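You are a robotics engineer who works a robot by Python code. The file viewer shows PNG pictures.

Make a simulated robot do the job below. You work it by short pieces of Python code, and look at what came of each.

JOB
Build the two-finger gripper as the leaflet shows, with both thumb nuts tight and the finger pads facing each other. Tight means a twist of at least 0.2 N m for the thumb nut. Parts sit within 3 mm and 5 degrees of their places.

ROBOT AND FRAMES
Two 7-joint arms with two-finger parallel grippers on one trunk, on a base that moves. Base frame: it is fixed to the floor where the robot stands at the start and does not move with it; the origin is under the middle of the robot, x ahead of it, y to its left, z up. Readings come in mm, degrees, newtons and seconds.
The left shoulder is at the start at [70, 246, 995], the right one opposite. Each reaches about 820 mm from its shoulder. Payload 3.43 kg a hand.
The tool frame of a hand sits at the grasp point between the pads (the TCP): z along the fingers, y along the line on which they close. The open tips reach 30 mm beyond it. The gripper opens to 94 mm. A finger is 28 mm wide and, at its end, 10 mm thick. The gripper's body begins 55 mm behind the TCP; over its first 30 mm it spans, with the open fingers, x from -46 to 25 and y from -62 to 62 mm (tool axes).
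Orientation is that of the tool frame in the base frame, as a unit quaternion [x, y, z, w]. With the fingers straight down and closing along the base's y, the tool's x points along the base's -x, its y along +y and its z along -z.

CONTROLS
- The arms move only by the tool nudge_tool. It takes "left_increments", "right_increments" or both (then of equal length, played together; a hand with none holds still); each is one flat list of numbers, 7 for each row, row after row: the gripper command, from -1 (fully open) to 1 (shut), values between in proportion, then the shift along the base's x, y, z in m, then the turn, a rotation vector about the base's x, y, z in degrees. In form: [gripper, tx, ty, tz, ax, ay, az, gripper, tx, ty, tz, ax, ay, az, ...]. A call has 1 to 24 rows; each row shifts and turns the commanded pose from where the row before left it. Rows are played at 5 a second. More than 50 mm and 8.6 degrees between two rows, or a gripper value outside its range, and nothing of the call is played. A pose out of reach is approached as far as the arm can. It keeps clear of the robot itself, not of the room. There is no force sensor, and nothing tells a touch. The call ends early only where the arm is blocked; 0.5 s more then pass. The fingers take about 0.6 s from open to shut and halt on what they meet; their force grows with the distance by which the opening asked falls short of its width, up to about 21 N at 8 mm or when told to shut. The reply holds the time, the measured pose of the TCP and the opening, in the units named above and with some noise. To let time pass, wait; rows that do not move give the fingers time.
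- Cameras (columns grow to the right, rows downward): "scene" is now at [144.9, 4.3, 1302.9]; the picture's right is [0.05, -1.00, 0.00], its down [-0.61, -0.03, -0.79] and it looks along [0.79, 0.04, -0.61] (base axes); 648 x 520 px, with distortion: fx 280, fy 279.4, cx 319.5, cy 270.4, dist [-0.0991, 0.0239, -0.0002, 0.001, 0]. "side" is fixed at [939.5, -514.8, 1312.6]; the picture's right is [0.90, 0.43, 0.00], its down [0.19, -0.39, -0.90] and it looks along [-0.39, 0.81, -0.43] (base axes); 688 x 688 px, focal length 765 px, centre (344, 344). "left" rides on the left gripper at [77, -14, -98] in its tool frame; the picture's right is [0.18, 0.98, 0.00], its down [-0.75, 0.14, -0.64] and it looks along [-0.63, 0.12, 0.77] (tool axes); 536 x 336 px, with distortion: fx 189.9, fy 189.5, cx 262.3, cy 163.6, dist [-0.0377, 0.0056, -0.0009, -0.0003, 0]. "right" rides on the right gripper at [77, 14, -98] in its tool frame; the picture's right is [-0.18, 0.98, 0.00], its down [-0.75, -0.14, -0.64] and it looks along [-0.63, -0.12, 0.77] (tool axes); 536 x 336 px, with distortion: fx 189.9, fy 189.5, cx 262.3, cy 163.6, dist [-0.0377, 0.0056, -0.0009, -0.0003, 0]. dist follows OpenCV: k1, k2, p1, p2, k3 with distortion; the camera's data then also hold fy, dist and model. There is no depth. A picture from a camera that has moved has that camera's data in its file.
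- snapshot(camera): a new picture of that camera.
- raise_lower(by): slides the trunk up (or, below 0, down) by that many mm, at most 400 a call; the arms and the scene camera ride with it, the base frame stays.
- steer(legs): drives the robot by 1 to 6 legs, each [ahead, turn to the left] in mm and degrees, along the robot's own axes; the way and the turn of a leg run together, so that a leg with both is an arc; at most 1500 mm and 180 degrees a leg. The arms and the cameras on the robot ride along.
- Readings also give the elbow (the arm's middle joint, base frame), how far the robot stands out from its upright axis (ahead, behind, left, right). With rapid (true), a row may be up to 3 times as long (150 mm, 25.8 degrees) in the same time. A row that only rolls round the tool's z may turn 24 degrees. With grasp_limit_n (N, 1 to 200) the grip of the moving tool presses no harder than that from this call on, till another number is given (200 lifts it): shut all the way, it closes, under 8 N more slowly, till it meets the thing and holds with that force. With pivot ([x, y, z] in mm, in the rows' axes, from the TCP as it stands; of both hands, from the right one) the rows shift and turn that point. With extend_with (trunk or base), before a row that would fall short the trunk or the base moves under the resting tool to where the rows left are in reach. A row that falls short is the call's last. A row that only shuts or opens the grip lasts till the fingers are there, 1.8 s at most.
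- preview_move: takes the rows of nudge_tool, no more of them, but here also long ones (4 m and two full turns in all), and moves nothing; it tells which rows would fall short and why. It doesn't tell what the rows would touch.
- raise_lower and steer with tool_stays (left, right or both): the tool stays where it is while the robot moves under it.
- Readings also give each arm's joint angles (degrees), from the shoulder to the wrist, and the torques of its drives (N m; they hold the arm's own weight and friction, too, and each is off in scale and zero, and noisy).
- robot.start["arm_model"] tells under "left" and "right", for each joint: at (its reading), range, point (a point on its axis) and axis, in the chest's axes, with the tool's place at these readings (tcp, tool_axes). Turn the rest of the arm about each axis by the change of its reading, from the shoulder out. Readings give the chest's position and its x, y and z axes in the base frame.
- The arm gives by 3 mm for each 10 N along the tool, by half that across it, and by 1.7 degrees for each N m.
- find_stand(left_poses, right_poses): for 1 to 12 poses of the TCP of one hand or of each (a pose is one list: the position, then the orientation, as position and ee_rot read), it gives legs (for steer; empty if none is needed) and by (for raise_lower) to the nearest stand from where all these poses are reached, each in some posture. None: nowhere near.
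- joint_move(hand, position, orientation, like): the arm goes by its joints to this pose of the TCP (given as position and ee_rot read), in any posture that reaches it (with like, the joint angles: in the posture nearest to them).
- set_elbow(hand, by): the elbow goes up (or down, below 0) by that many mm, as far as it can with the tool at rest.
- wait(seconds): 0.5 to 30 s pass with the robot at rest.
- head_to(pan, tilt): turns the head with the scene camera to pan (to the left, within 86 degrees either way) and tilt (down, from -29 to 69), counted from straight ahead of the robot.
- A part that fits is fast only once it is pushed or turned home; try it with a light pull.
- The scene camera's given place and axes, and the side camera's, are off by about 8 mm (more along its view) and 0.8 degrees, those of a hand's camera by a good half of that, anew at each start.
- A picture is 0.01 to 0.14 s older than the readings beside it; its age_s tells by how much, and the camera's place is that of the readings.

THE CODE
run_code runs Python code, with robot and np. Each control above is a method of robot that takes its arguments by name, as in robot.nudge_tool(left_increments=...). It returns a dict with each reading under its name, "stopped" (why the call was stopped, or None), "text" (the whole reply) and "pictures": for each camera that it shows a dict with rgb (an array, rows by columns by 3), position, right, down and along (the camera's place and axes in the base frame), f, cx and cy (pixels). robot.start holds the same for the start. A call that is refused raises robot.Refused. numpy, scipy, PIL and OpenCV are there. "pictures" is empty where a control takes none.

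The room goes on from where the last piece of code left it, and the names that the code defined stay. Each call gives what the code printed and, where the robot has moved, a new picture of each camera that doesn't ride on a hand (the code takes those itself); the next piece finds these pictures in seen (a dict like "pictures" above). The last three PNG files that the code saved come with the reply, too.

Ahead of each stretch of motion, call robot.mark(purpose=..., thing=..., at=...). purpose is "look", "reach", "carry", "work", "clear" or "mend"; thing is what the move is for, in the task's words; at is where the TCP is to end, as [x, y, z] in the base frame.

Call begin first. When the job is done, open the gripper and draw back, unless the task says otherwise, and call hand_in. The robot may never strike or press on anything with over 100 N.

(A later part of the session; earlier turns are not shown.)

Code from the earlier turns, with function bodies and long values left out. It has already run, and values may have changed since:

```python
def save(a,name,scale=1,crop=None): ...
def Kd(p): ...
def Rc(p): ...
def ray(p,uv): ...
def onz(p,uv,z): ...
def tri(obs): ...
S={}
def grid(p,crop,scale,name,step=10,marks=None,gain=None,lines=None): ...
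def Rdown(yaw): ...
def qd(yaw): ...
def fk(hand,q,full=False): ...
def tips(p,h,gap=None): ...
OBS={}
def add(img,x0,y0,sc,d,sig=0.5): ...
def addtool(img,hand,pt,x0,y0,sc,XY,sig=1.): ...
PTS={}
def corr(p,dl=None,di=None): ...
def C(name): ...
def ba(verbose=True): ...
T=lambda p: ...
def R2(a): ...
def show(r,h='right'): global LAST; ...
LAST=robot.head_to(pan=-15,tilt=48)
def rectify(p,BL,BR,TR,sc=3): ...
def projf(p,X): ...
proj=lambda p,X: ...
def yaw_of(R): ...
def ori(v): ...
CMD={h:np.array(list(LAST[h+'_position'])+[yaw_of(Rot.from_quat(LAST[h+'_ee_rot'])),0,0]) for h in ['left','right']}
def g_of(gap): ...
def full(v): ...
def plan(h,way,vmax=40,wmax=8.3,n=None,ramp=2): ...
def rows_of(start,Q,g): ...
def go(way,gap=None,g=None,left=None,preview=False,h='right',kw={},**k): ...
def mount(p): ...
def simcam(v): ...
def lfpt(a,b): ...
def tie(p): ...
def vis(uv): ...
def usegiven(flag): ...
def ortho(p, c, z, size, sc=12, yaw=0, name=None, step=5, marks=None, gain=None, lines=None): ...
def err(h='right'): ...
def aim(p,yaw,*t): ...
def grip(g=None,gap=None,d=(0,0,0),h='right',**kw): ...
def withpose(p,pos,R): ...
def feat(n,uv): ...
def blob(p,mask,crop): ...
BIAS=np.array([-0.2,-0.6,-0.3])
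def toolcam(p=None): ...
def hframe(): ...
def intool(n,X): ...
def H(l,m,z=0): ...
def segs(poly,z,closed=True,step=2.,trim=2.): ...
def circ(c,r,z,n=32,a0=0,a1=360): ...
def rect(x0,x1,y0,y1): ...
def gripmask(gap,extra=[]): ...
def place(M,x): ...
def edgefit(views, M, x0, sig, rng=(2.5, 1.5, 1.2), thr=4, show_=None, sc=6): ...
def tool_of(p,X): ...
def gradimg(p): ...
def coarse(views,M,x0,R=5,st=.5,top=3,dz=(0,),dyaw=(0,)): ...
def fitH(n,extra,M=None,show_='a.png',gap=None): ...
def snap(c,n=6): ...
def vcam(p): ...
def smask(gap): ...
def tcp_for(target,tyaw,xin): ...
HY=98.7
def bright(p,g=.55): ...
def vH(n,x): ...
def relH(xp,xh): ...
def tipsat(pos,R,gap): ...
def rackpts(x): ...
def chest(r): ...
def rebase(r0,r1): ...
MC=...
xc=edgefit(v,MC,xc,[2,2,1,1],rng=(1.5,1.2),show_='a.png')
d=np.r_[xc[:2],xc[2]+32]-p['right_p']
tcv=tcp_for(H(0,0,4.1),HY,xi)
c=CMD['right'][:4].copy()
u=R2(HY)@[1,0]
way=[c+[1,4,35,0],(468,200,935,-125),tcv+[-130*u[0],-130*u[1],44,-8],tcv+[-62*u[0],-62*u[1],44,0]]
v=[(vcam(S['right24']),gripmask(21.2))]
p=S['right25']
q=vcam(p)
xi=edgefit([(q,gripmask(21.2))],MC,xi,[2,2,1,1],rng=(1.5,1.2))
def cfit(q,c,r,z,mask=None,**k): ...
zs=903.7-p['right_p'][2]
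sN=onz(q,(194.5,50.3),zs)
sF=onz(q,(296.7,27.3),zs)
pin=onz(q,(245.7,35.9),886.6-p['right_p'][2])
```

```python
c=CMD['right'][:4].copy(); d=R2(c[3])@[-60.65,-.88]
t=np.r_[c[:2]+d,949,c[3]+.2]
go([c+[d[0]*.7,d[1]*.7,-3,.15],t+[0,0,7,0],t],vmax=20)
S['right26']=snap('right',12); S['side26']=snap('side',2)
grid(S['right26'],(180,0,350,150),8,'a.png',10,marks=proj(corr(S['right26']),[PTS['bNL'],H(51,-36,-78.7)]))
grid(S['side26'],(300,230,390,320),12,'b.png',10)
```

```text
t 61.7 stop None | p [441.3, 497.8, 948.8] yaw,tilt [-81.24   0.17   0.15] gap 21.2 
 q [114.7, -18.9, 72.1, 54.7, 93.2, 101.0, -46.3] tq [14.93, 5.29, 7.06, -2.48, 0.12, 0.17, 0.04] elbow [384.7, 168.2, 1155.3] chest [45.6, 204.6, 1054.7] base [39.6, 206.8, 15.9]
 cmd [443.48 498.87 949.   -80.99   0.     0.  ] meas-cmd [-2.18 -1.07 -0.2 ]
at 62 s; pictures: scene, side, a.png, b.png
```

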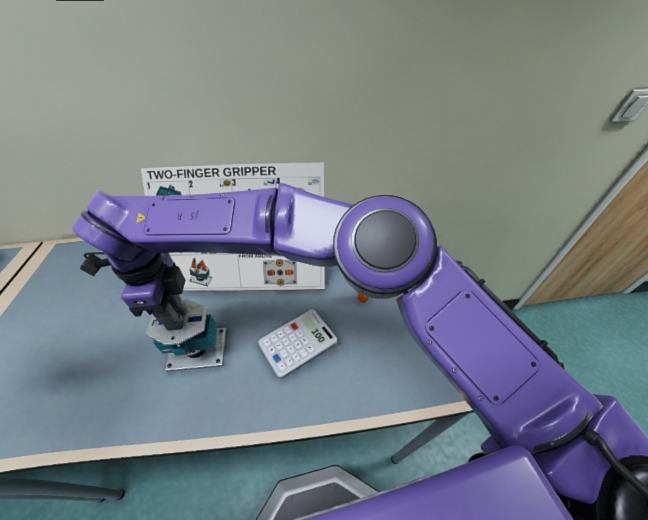

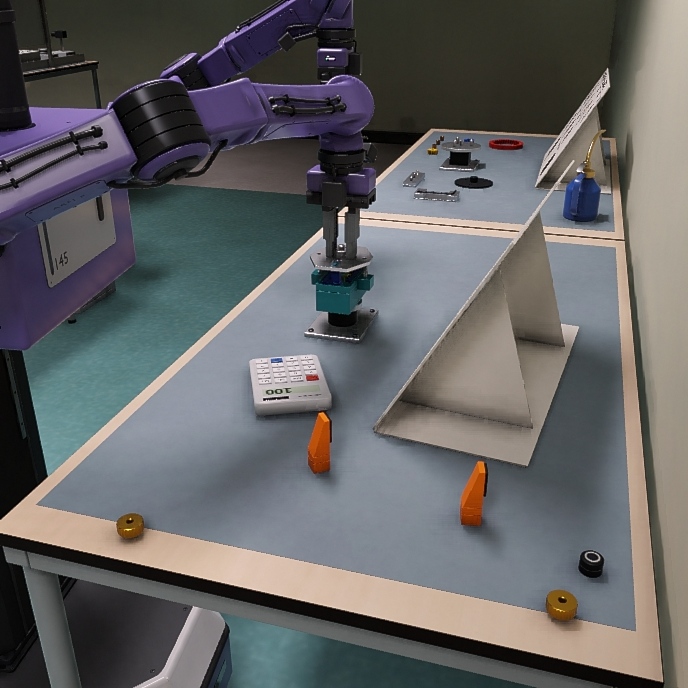

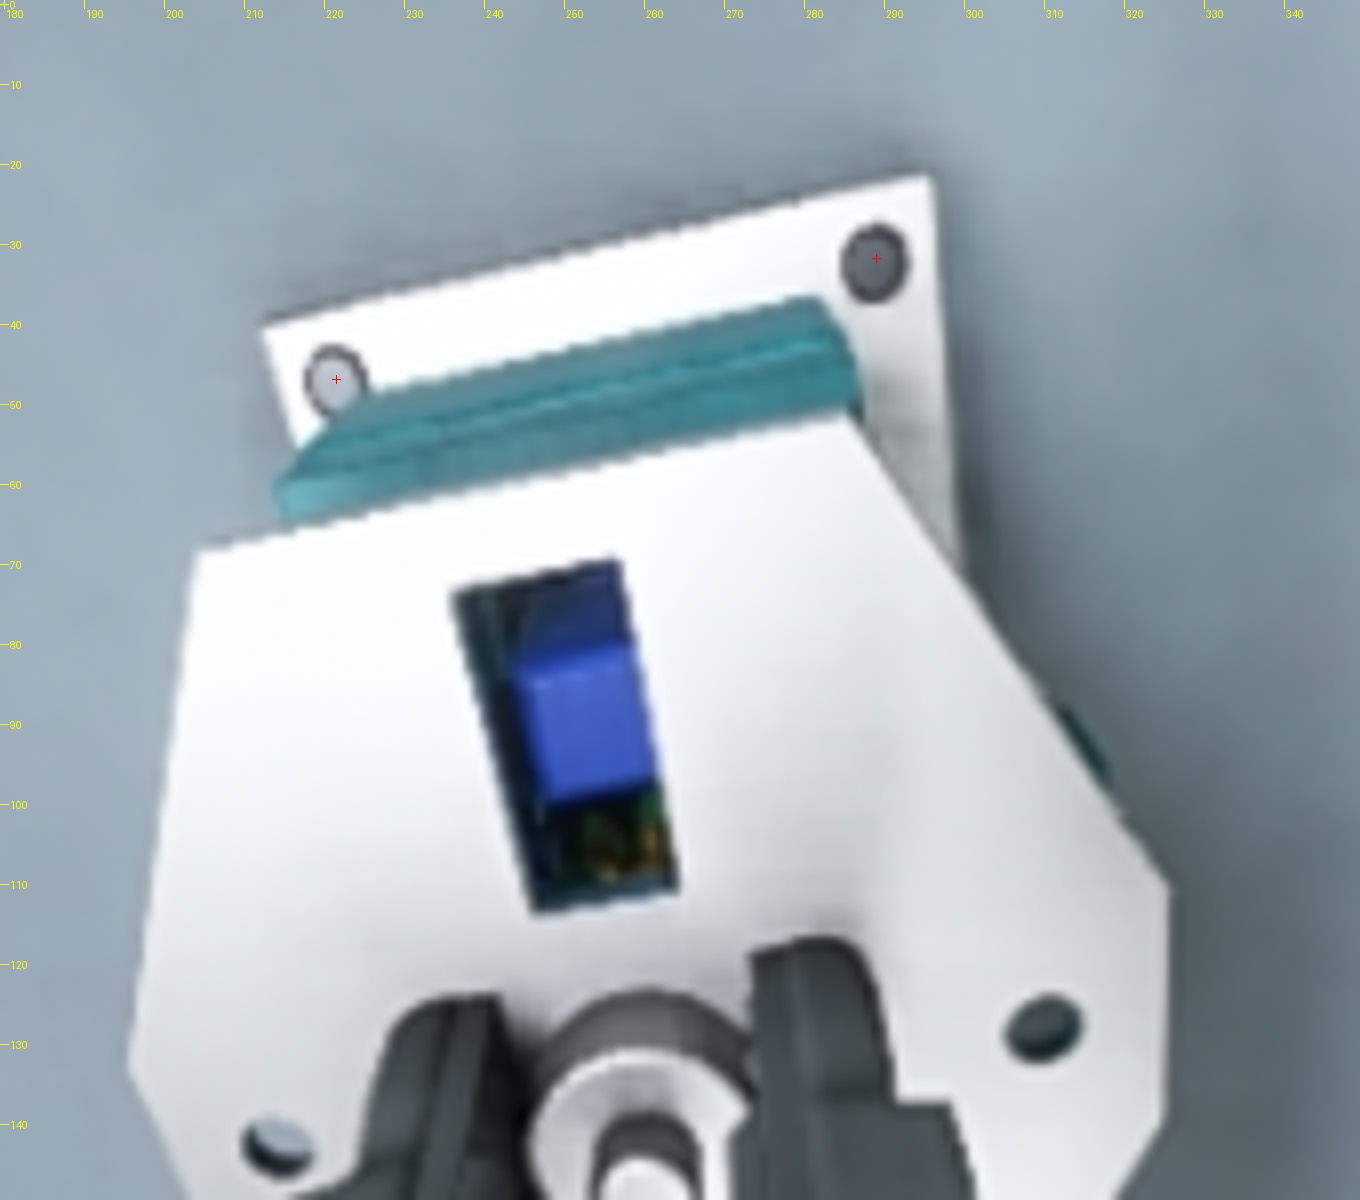

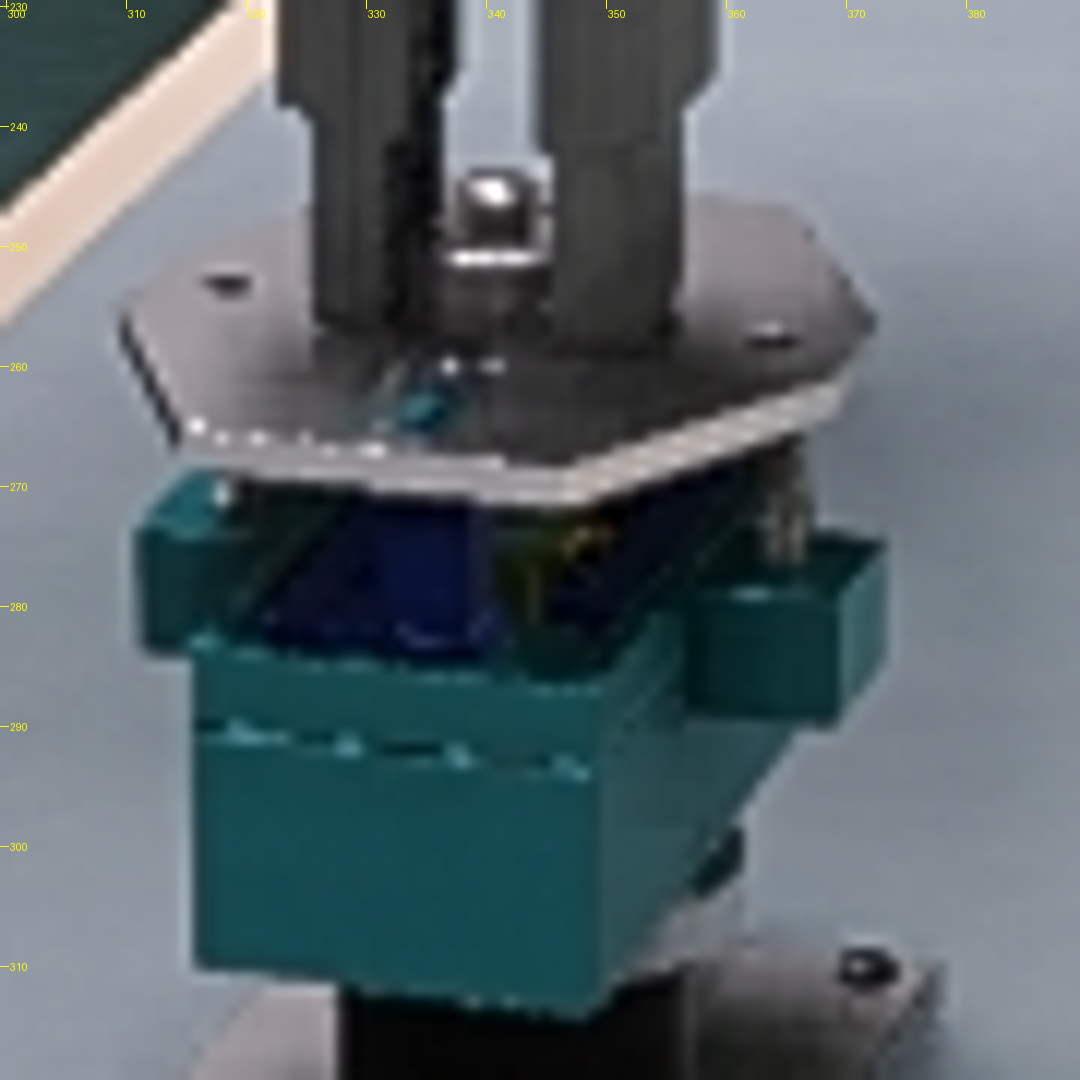

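```python
p=S['right26']; q=vcam(p); z0=p['right_p'][2]
b1=cfit(q,onz(q,(221.4,47.1),808.5-z0),4.3,808.5-z0); b2=cfit(q,onz(q,(288.9,32.4),808.5-z0),4.3,808.5-z0)
print('bolts',b1,b2,np.linalg.norm(b1-b2),'centre',(b1+b2)/2+[50.8,0,0],np.degrees(np.arctan2(*(b2-b1)[1::-1])))
pc=[onz(q,(X/8+179.5,Y/8-.5),910.2-z0) for X,Y in [(513,665),(625,648),(655,785),(545,803)]]; print('post',np.array(pc),np.mean(pc,0)+[31.7,0,0])
ortho(q,(-45,0),887.2-z0,(50,70),16,0,'a.png')
xi=edgefit([(q,gripmask(21.2))],MC,xi,[2,2,1,1],rng=(1.5,1.2))
sd=corr(S['side26'])
print('side: holes',[onz(sd,uv,z0-32.3) for uv in[(318.4,253.1),(363.7,257.6)]])
for k,uv in [('studN',(318.4,253.1)),('studF',(363.7,257.6))]: print(k,np.array(uv)-proj(sd,np.r_[PTS[k][:2],z0-32.3]),np.array(OBS['side0',k][:2])-proj(sd,PTS[k]))
```

```text
fit [ -51.43  -34.7  -140.22   -0.  ] +- [0.12 0.12 0.01 0.01] n 19 med res 0.11
  fit [ -51.38   37.1  -140.22   -0.  ] +- [0.08 0.09 0.01 0.01] n 24 med res 0.1
bolts [ -51.43  -34.7  -140.22] [ -51.38   37.1  -140.22] 71.80121287022247 centre [  -0.61    1.2  -140.22] 89.9632326726513
post [[-38.84  -4.41 -38.52]
 [-38.47   5.01 -38.52]
 [-26.73   5.29 -38.52]
 [-26.9   -4.51 -38.52]] [ -1.03   0.35 -38.52]
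  fit [  0.24  -0.35 -33.15 179.92] +- [0.07 0.04 0.12 0.09] n 160 med res 0.3
side: holes [array([405.69, 494.18, 916.42]), array([478.35, 505.69, 916.42])]
studN [[-0.87 -0.22]] [[-0.17 -0.3 ]]
studF [[-0.97 -0.38]] [[ 0.65 -0.84]]
at 62 s; pictures: a.png
```

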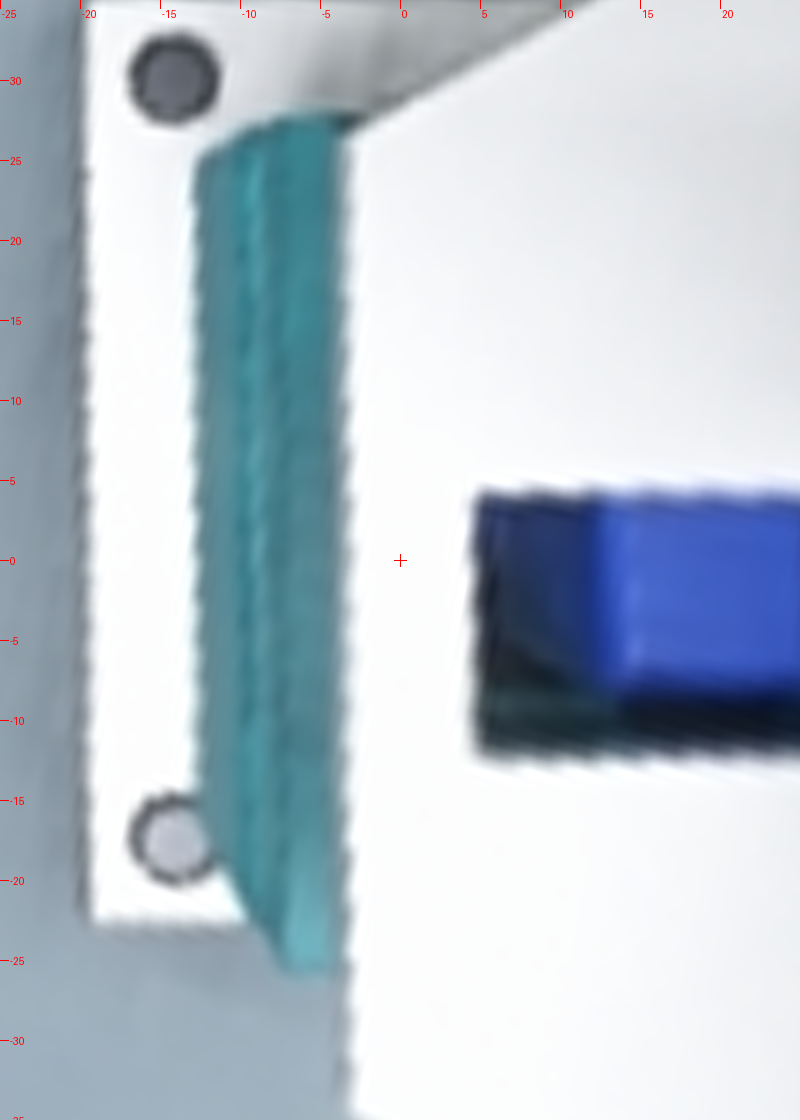

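```python
c=CMD['right'][:4].copy(); d=R2(c[3])@[-.5,1.3]
go([c+[d[0],d[1],-1,0],c+[d[0],d[1],-7.3,0]],vmax=4)
def covercheck(n):
    S[n]=p=snap('right',12); q=vcam(p); z0=p['right_p'][2]
    b1=cfit(q,(-51.2,-35.8),4.3,808.5-z0); b2=cfit(q,(-51.2,35.8),4.3,808.5-z0)
    print('bolts centre',(b1+b2)/2+[50.8,0,0],np.linalg.norm(b1-b2),np.degrees(np.arctan2(*(b2-b1)[1::-1])))
    x6=edgefit([(q,gripmask(21.2))],MC,np.r_[xi,0,0],[2,2,1,1,2,2],rng=(1.5,1.2))
    grid(p,(180,10,350,170),7,'a.png',10)
covercheck('right27')
S['side27']=snap('side',2); grid(S['side27'],(300,230,390,320),12,'b.png',10)
```

```text
t 62.8 stop None | p [444.2, 499.6, 942.1] yaw,tilt [-81.24   0.17   0.15] gap 21.2 
 q [113.8, -19.1, 71.7, 54.4, 92.9, 100.3, -46.1] tq [14.31, 6.94, 6.92, -2.86, 0.0, 0.02, 0.14] elbow [380.9, 169.3, 1155.0] chest [45.6, 204.8, 1054.7] base [39.6, 206.8, 15.9]
 cmd [444.68 499.57 941.7  -80.99   0.     0.  ] meas-cmd [-0.48  0.03  0.4 ]
  fit [ -50.22  -36.34 -133.04   -0.  ] +- [0.12 0.13 0.01 0.01] n 18 med res 0.11
  fit [ -50.45   35.38 -133.04    0.  ] +- [0.09 0.1  0.01 0.01] n 24 med res 0.1
bolts centre [   0.46   -0.48 -133.04] 71.7155857999192 90.18824392189748
  fit [  0.35  -0.48 -33.37 180.25   0.54  -1.83] +- [0.04 0.04 0.11 0.08 0.21 0.21] n 160 med res 0.2
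at 63 s; pictures: scene, side, a.png, b.png
```

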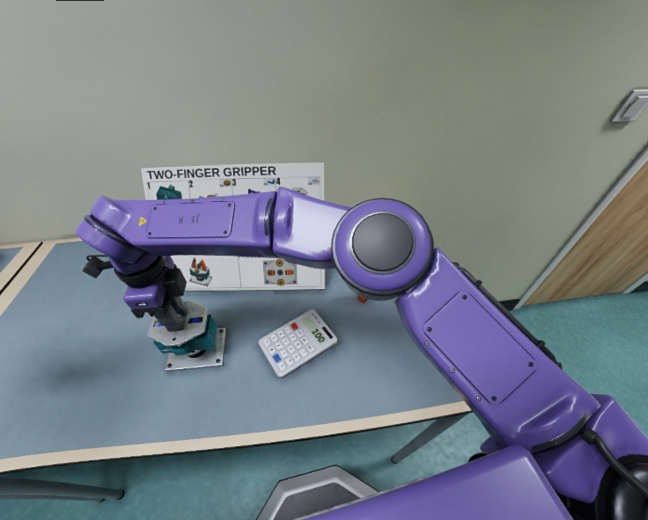

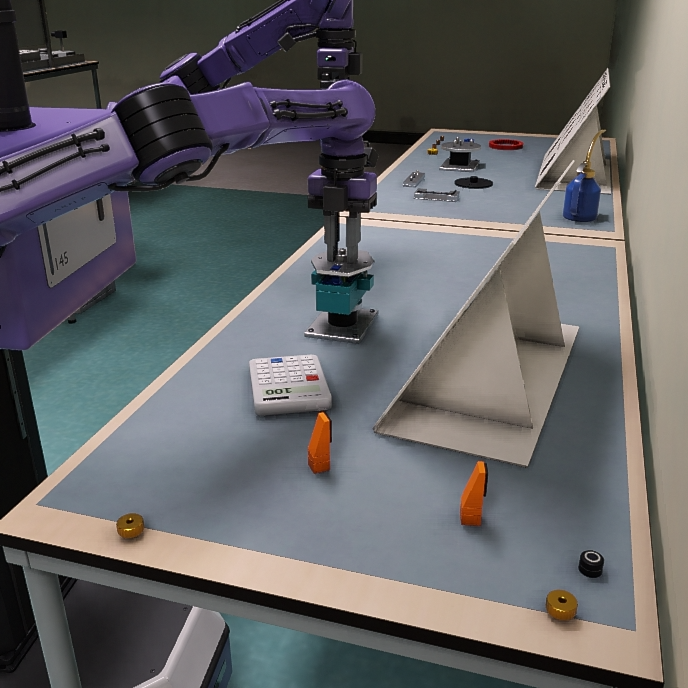

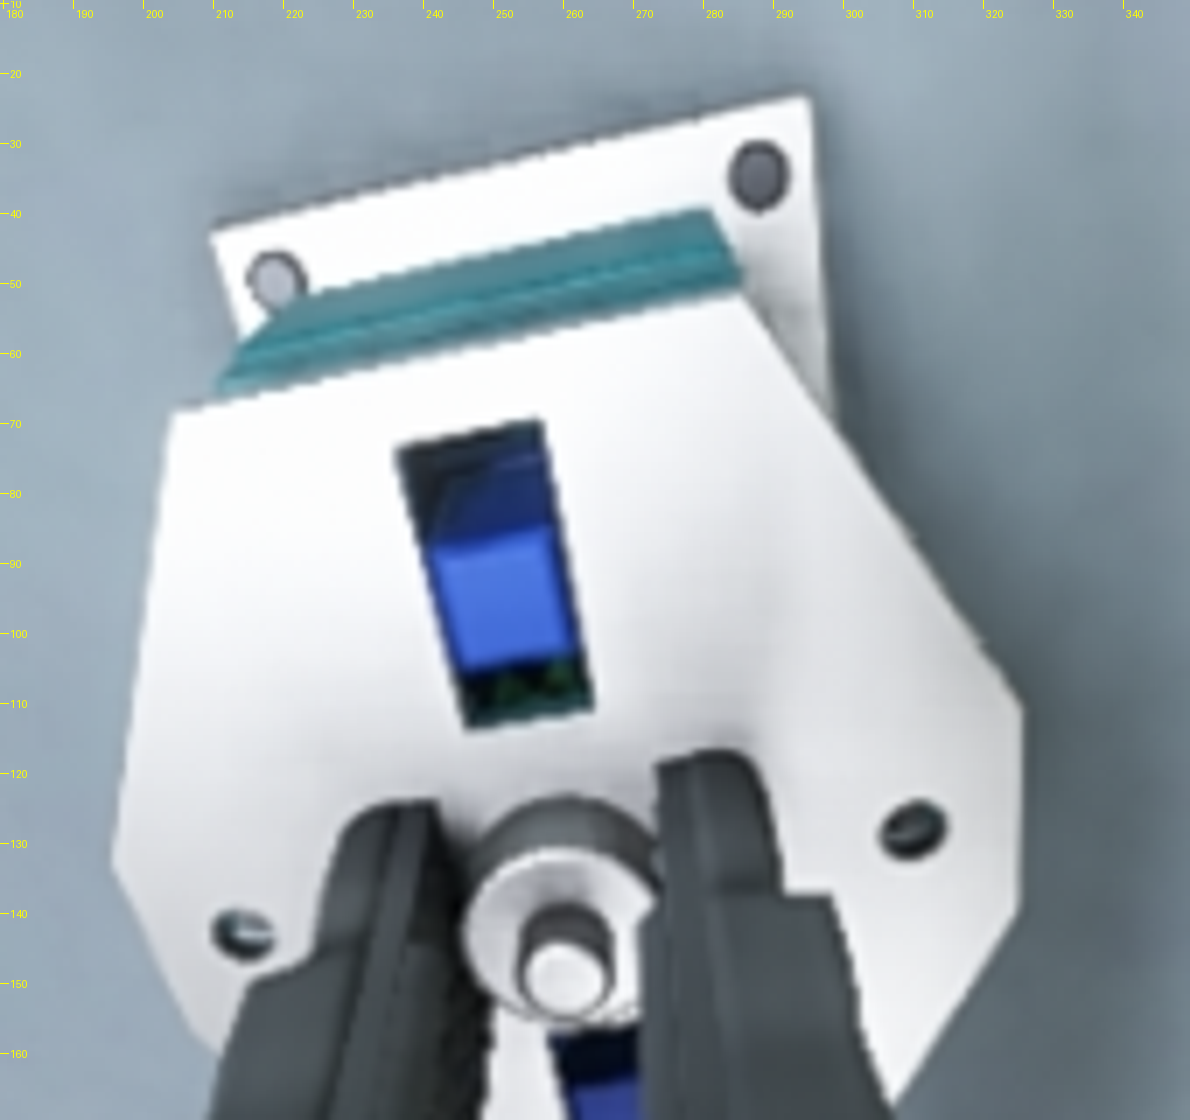

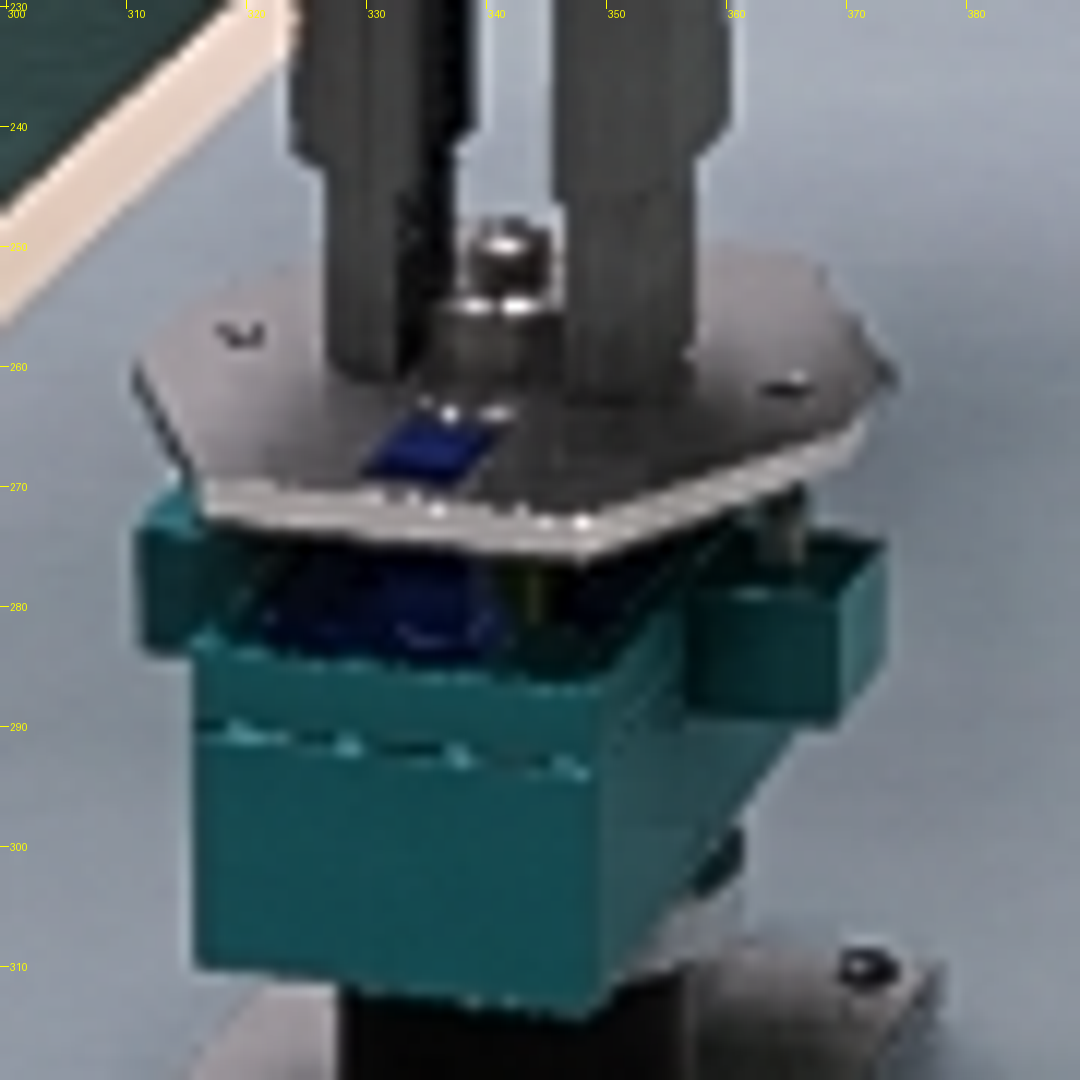

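```python
c=CMD['right'][:4].copy(); d=R2(c[3])@[.35,-.1]
go([c+[d[0],d[1],-1,0.1],c+[d[0],d[1],-6,0.1]],vmax=3.5)
covercheck('right28')
S['side28']=snap('side',2); grid(S['side28'],(300,230,390,320),12,'b.png',10)
```

```text
t 63.7 stop None | p [444.7, 499.7, 936.6] yaw,tilt [-80.92   0.17   0.15] gap 21.2 
 q [113.2, -19.2, 71.5, 54.5, 92.7, 99.7, -46.2] tq [14.28, 5.69, 7.11, -2.44, 0.0, -0.09, 0.05] elbow [382.6, 170.2, 1150.0] chest [45.5, 204.7, 1054.7] base [39.6, 206.8, 15.9]
 cmd [444.64 499.21 935.7  -80.89   0.     0.  ] meas-cmd [0.06 0.49 0.9 ]
  fit [ -50.77  -36.15 -127.14   -0.  ] +- [0.12 0.15 0.01 0.01] n 19 med res 0.19
  fit [ -50.31   35.74 -127.14    0.  ] +- [0.08 0.09 0.01 0.01] n 24 med res 0.08
bolts centre [   0.26   -0.2  -127.14] 71.89785222479019 89.63213201612561
  fit [  0.31  -0.55 -33.34 180.07   0.82  -1.59] +- [0.05 0.04 0.12 0.1  0.23 0.22] n 162 med res 0.22
at 64 s; pictures: scene, side, a.png, b.png
```

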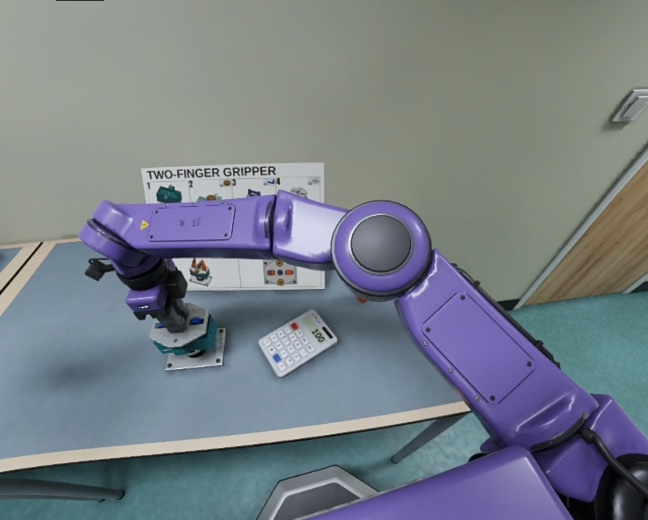

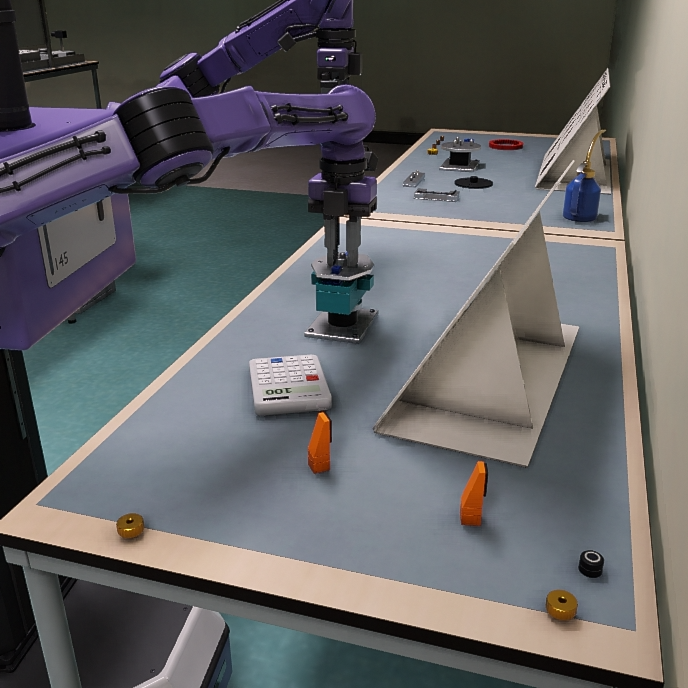

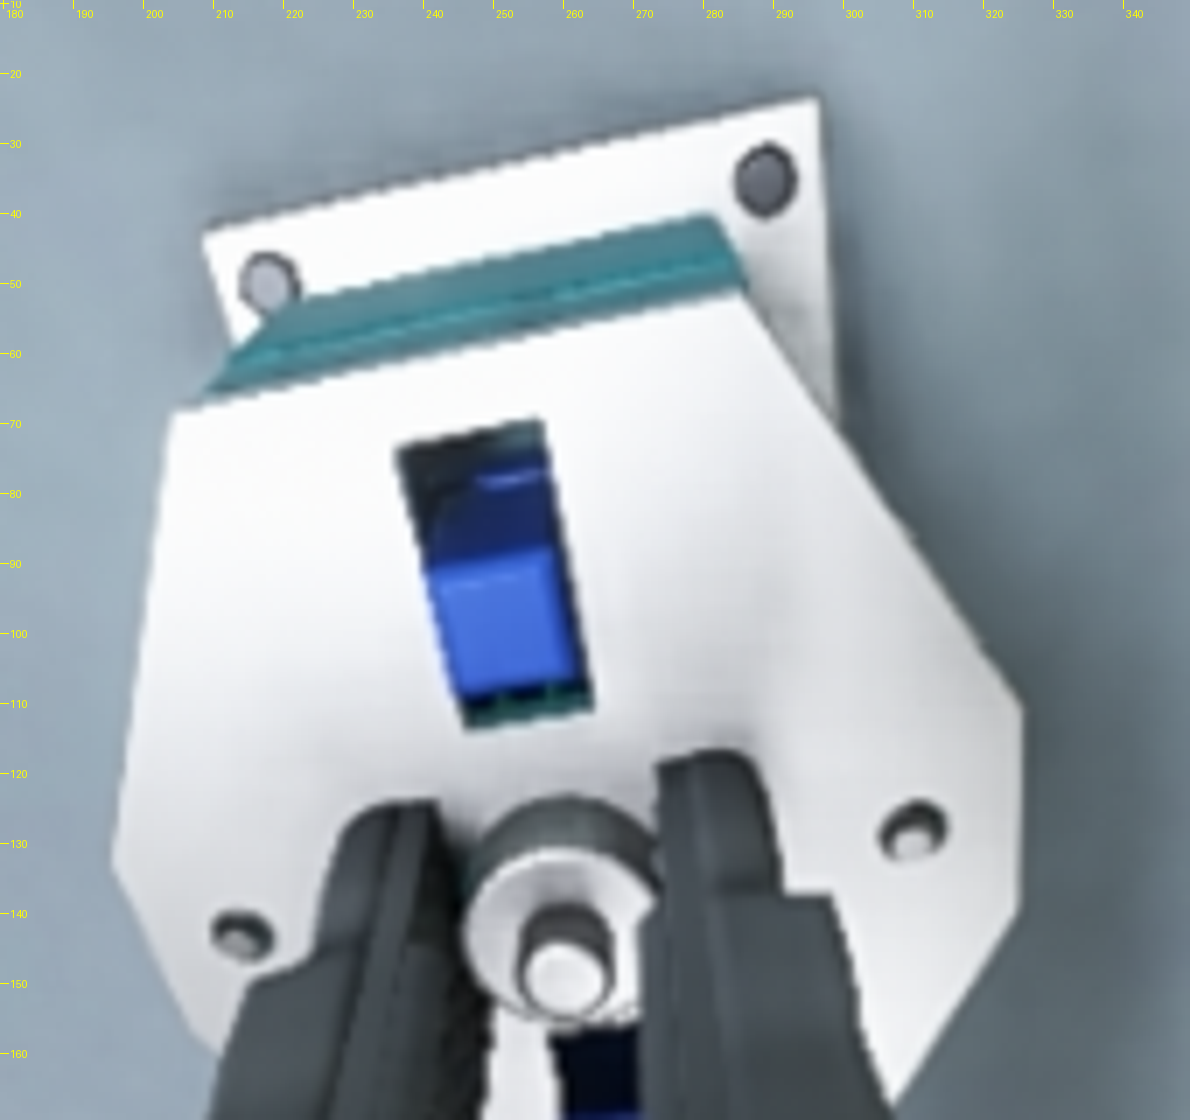

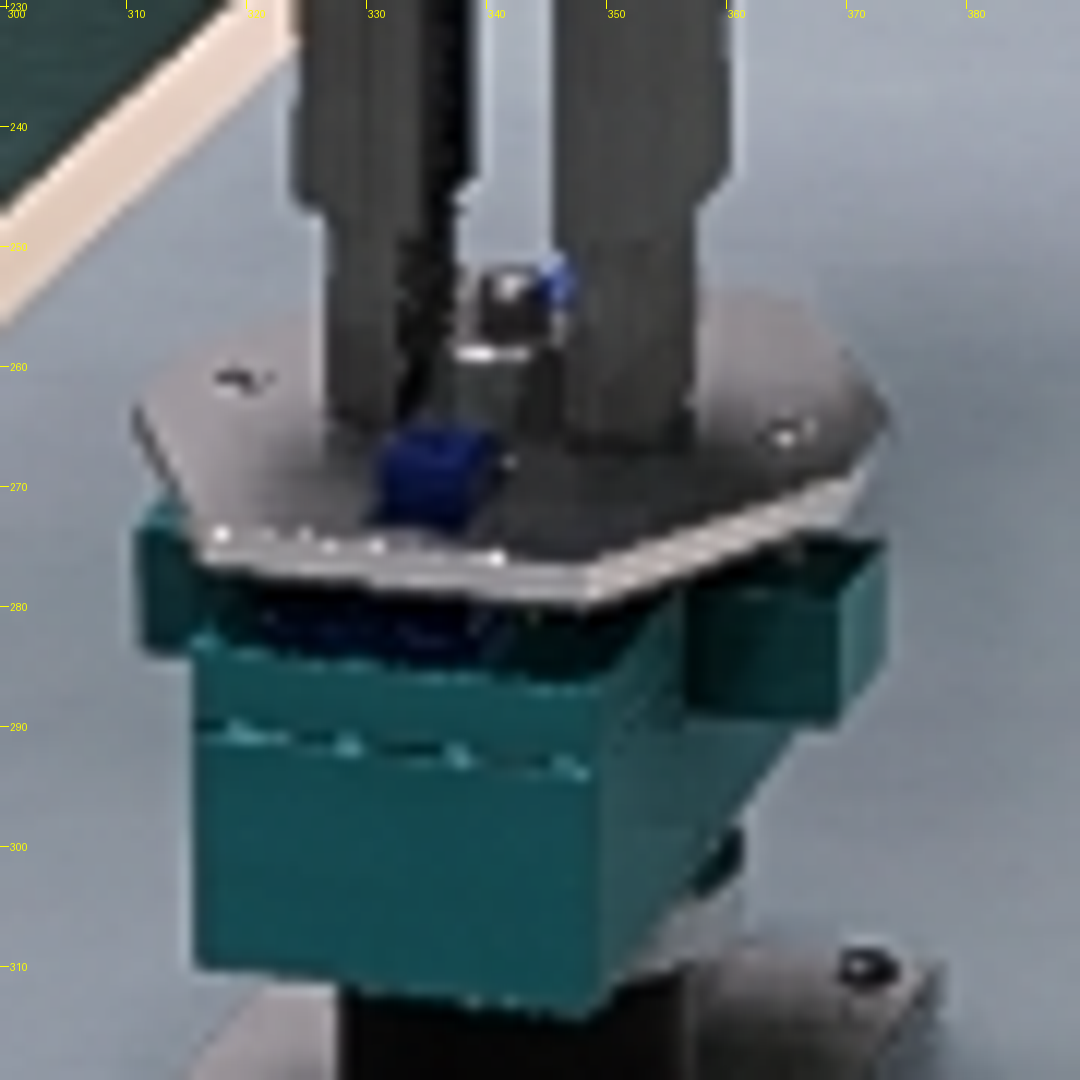

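```python
c=CMD['right'][:4].copy()
go([c+[0,0,-14.3,0]],vmax=6)
covercheck('right29')
S['side29']=snap('side',2); grid(S['side29'],(300,230,390,320),12,'b.png',10)
```

```text
t 64.7 stop None | p [443.9, 499.7, 924.7] yaw,tilt [-80.92   0.09   0.07] gap 21.2 
 q [111.9, -19.1, 71.1, 55.0, 92.3, 98.3, -45.2] tq [12.11, 3.73, 5.9, -1.9, 0.09, 0.11, -0.04] elbow [385.1, 169.9, 1143.3] chest [43.9, 203.9, 1054.1] base [39.6, 206.8, 15.9]
 cmd [444.64 499.21 921.4  -80.89   0.     0.  ] meas-cmd [-0.74  0.49  3.3 ]
  fit [ -50.99  -35.78 -113.32   -0.  ] +- [0.11 0.12 0.01 0.01] n 19 med res 0.13
  fit [ -50.5    35.13 -113.32   -0.  ] +- [0.08 0.09 0.01 0.01] n 24 med res 0.08
bolts centre [   0.06   -0.32 -113.32] 70.91783346284898 89.6068318426317
  fit [  0.36  -0.49 -33.51 180.06   0.76  -1.8 ] +- [0.05 0.05 0.13 0.11 0.27 0.25] n 143 med res 0.23
at 65 s; pictures: scene, side, a.png, b.png
```

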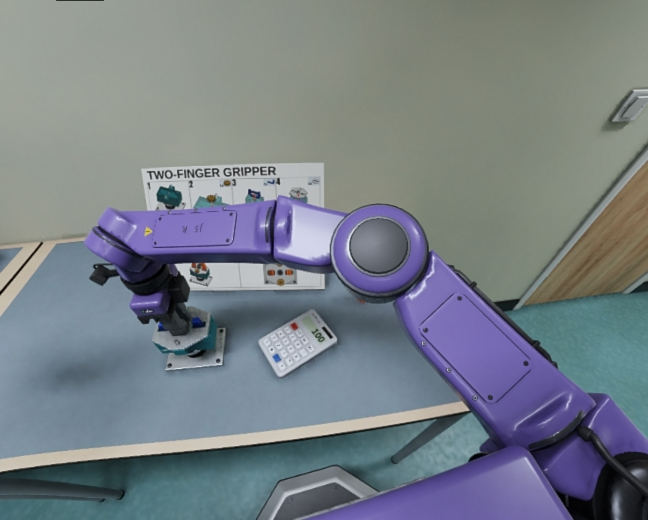

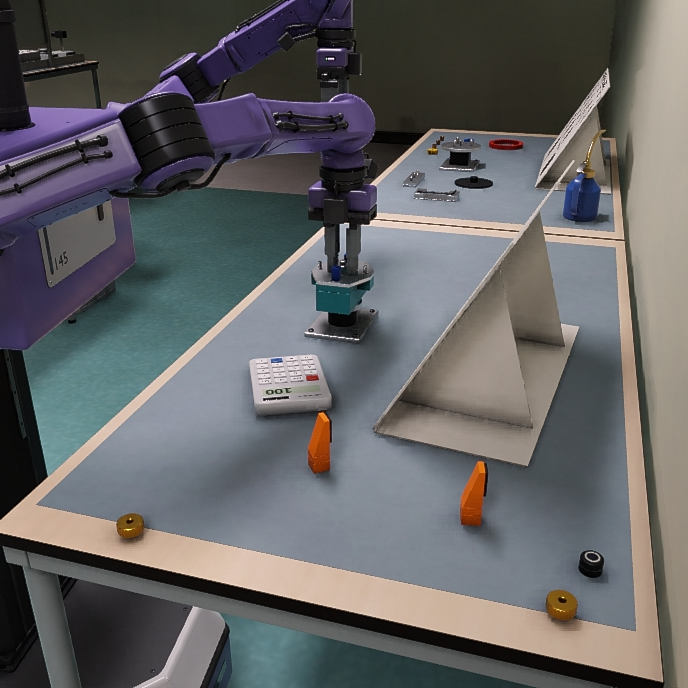

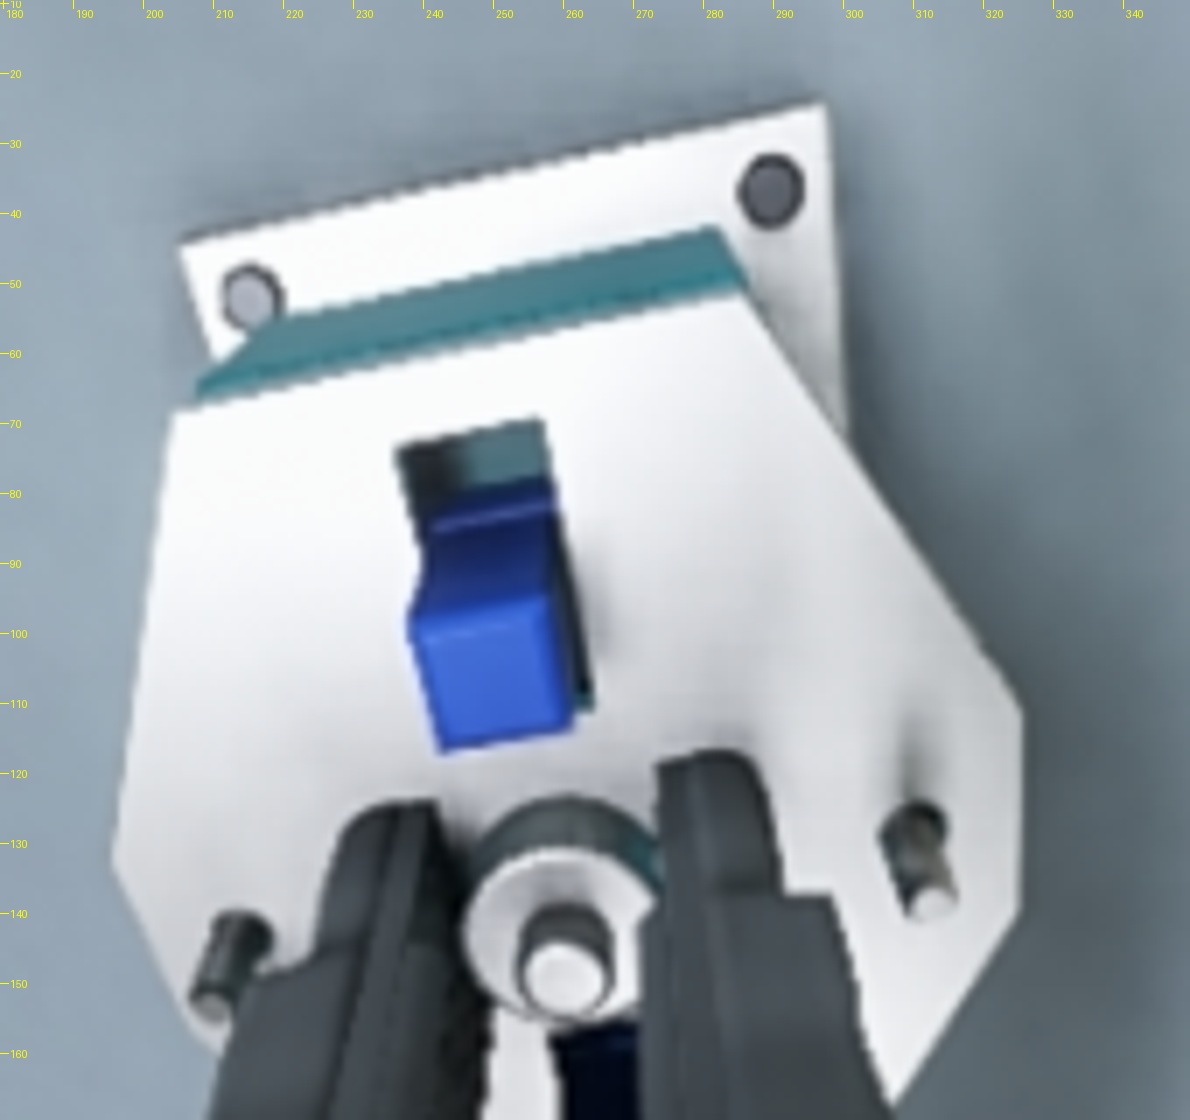

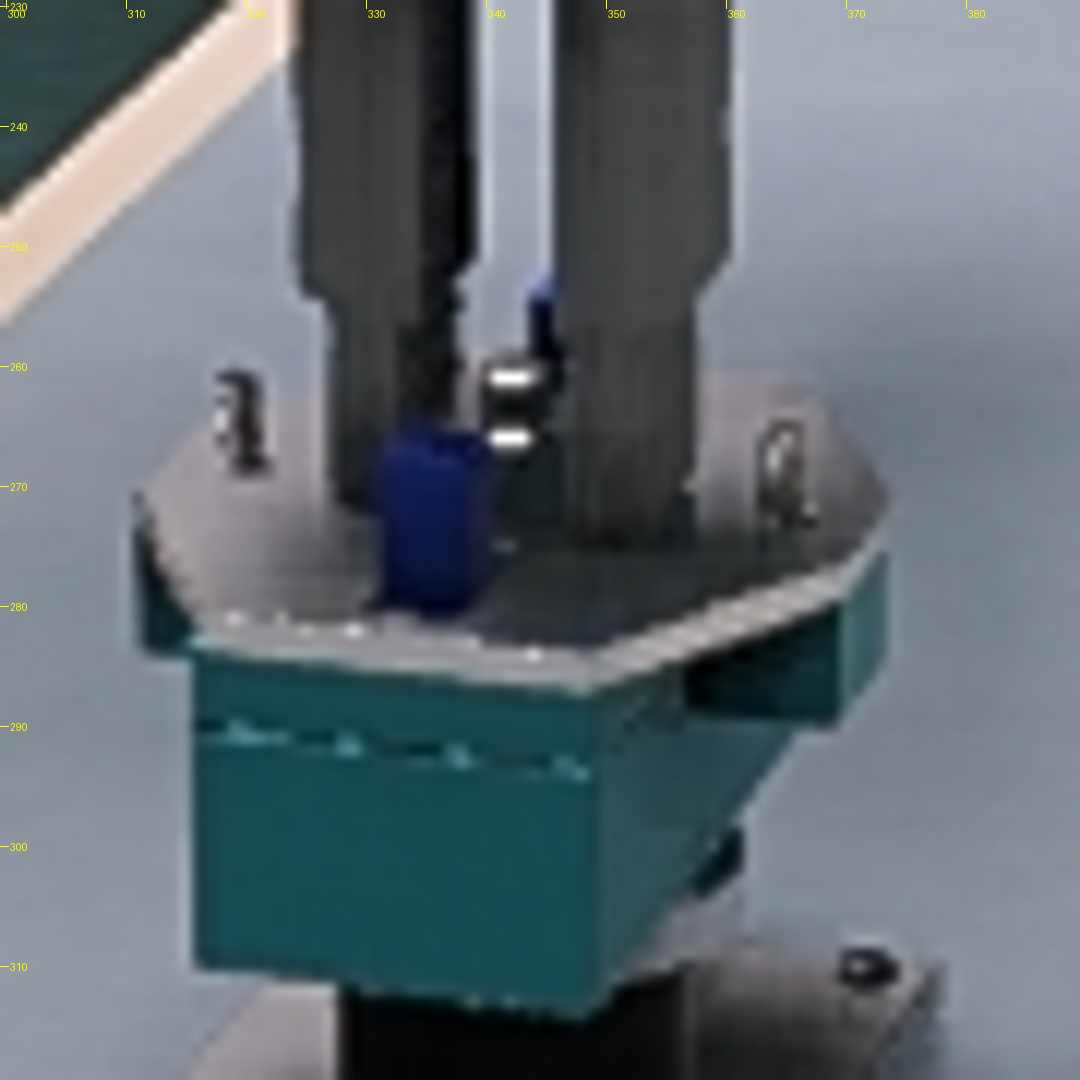

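```python
c=CMD['right'][:4].copy()
robot.mark(purpose='clear',thing='cover',at=[float(c[0]),float(c[1]),965])
grip(gap=30)
go([c+[0,0,26,0],c+[2,-14,52,4]],vmax=26)
S['right30']=snap('right',10)
v=[(corr(S['right30']),gripmask(30))]
xc=coarse(v,MC,[443.7,499.6,891.3,98.7],R=2.5); xc=edgefit(v,MC,xc,[2,2,1,1],rng=(1.5,1.2),show_='a.png')
ortho(C('right4'),PTS['nut2'],PTS['nut2'][2],50,14,0,'b.png')
robot.mark(purpose='reach',thing='first thumb nut',at=[472,-54,837])
way=[(480,230,965,-55),(474,-20,905,-30),(472.3,-53.4,862,-25)]
go(way,preview=True)
go(way,gap=42)
S['right31']=snap('right',12)
p=S['right31']; q=corr(p)
ortho(q,PTS['nut1'],PTS['nut1'][2],50,16,-25,'c.png')
```

```text
t 65.4 stop None | p [441.9, 499.3, 923.1] yaw,tilt [-80.92   0.09   0.07] gap 29.4 
 q [111.9, -19.2, 71.1, 55.2, 92.3, 98.3, -44.9] tq [12.02, 5.39, 4.61, -2.49, -0.53, -0.63, 0.06] elbow [386.9, 170.8, 1144.1] chest [43.5, 203.6, 1054.0] base [39.6, 206.8, 15.9]
 cmd [444.64 499.21 921.4  -80.89   0.     0.  ] meas-cmd [-2.74  0.09  1.7 ]
t 66.7 stop None | p [444.5, 485.8, 972.9] yaw,tilt [-77.34  -0.05   0.25] gap 30.1 
 q [117.4, -15.7, 73.4, 57.7, 93.1, 103.0, -51.0] tq [14.14, 5.57, 6.6, -3.03, 0.03, 0.21, -0.07] elbow [385.0, 154.5, 1170.9] chest [44.2, 204.3, 1053.9] base [39.6, 206.8, 15.9]
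 cmd [446.64 485.21 973.4  -76.89   0.     0.  ] meas-cmd [-2.14  0.59 -0.5 ]
  coarse [(7.55, [444.2, 499.1, 891.3, 98.7]), (6.21, [445.2, 497.6, 891.3, 98.7]), (5.82, [444.2, 501.1, 891.3, 98.7])]
  fit [444.52 498.89 890.83  99.26] +- [0.04 0.07 0.17 0.09] n 194 med res 0.31
16 rows: every row is in reach
t 70.3 stop None | p [472.2, -51.9, 863.5] yaw,tilt [-25.18   0.04   0.36] gap 42.0 
 q [142.4, 104.4, 40.9, 135.1, 40.8, 123.6, -146.5] tq [4.31, -10.99, 7.93, 1.06, -0.03, 0.21, 0.08] elbow [244.4, -294.0, 1001.0] chest [44.4, 203.9, 1054.6] base [39.6, 206.8, 15.9]
 cmd [472.3 -53.4 862.  -25.    0.    0. ] meas-cmd [-0.1  1.5  1.5]
at 70 s; pictures: scene, side, a.png, b.png, c.png
```

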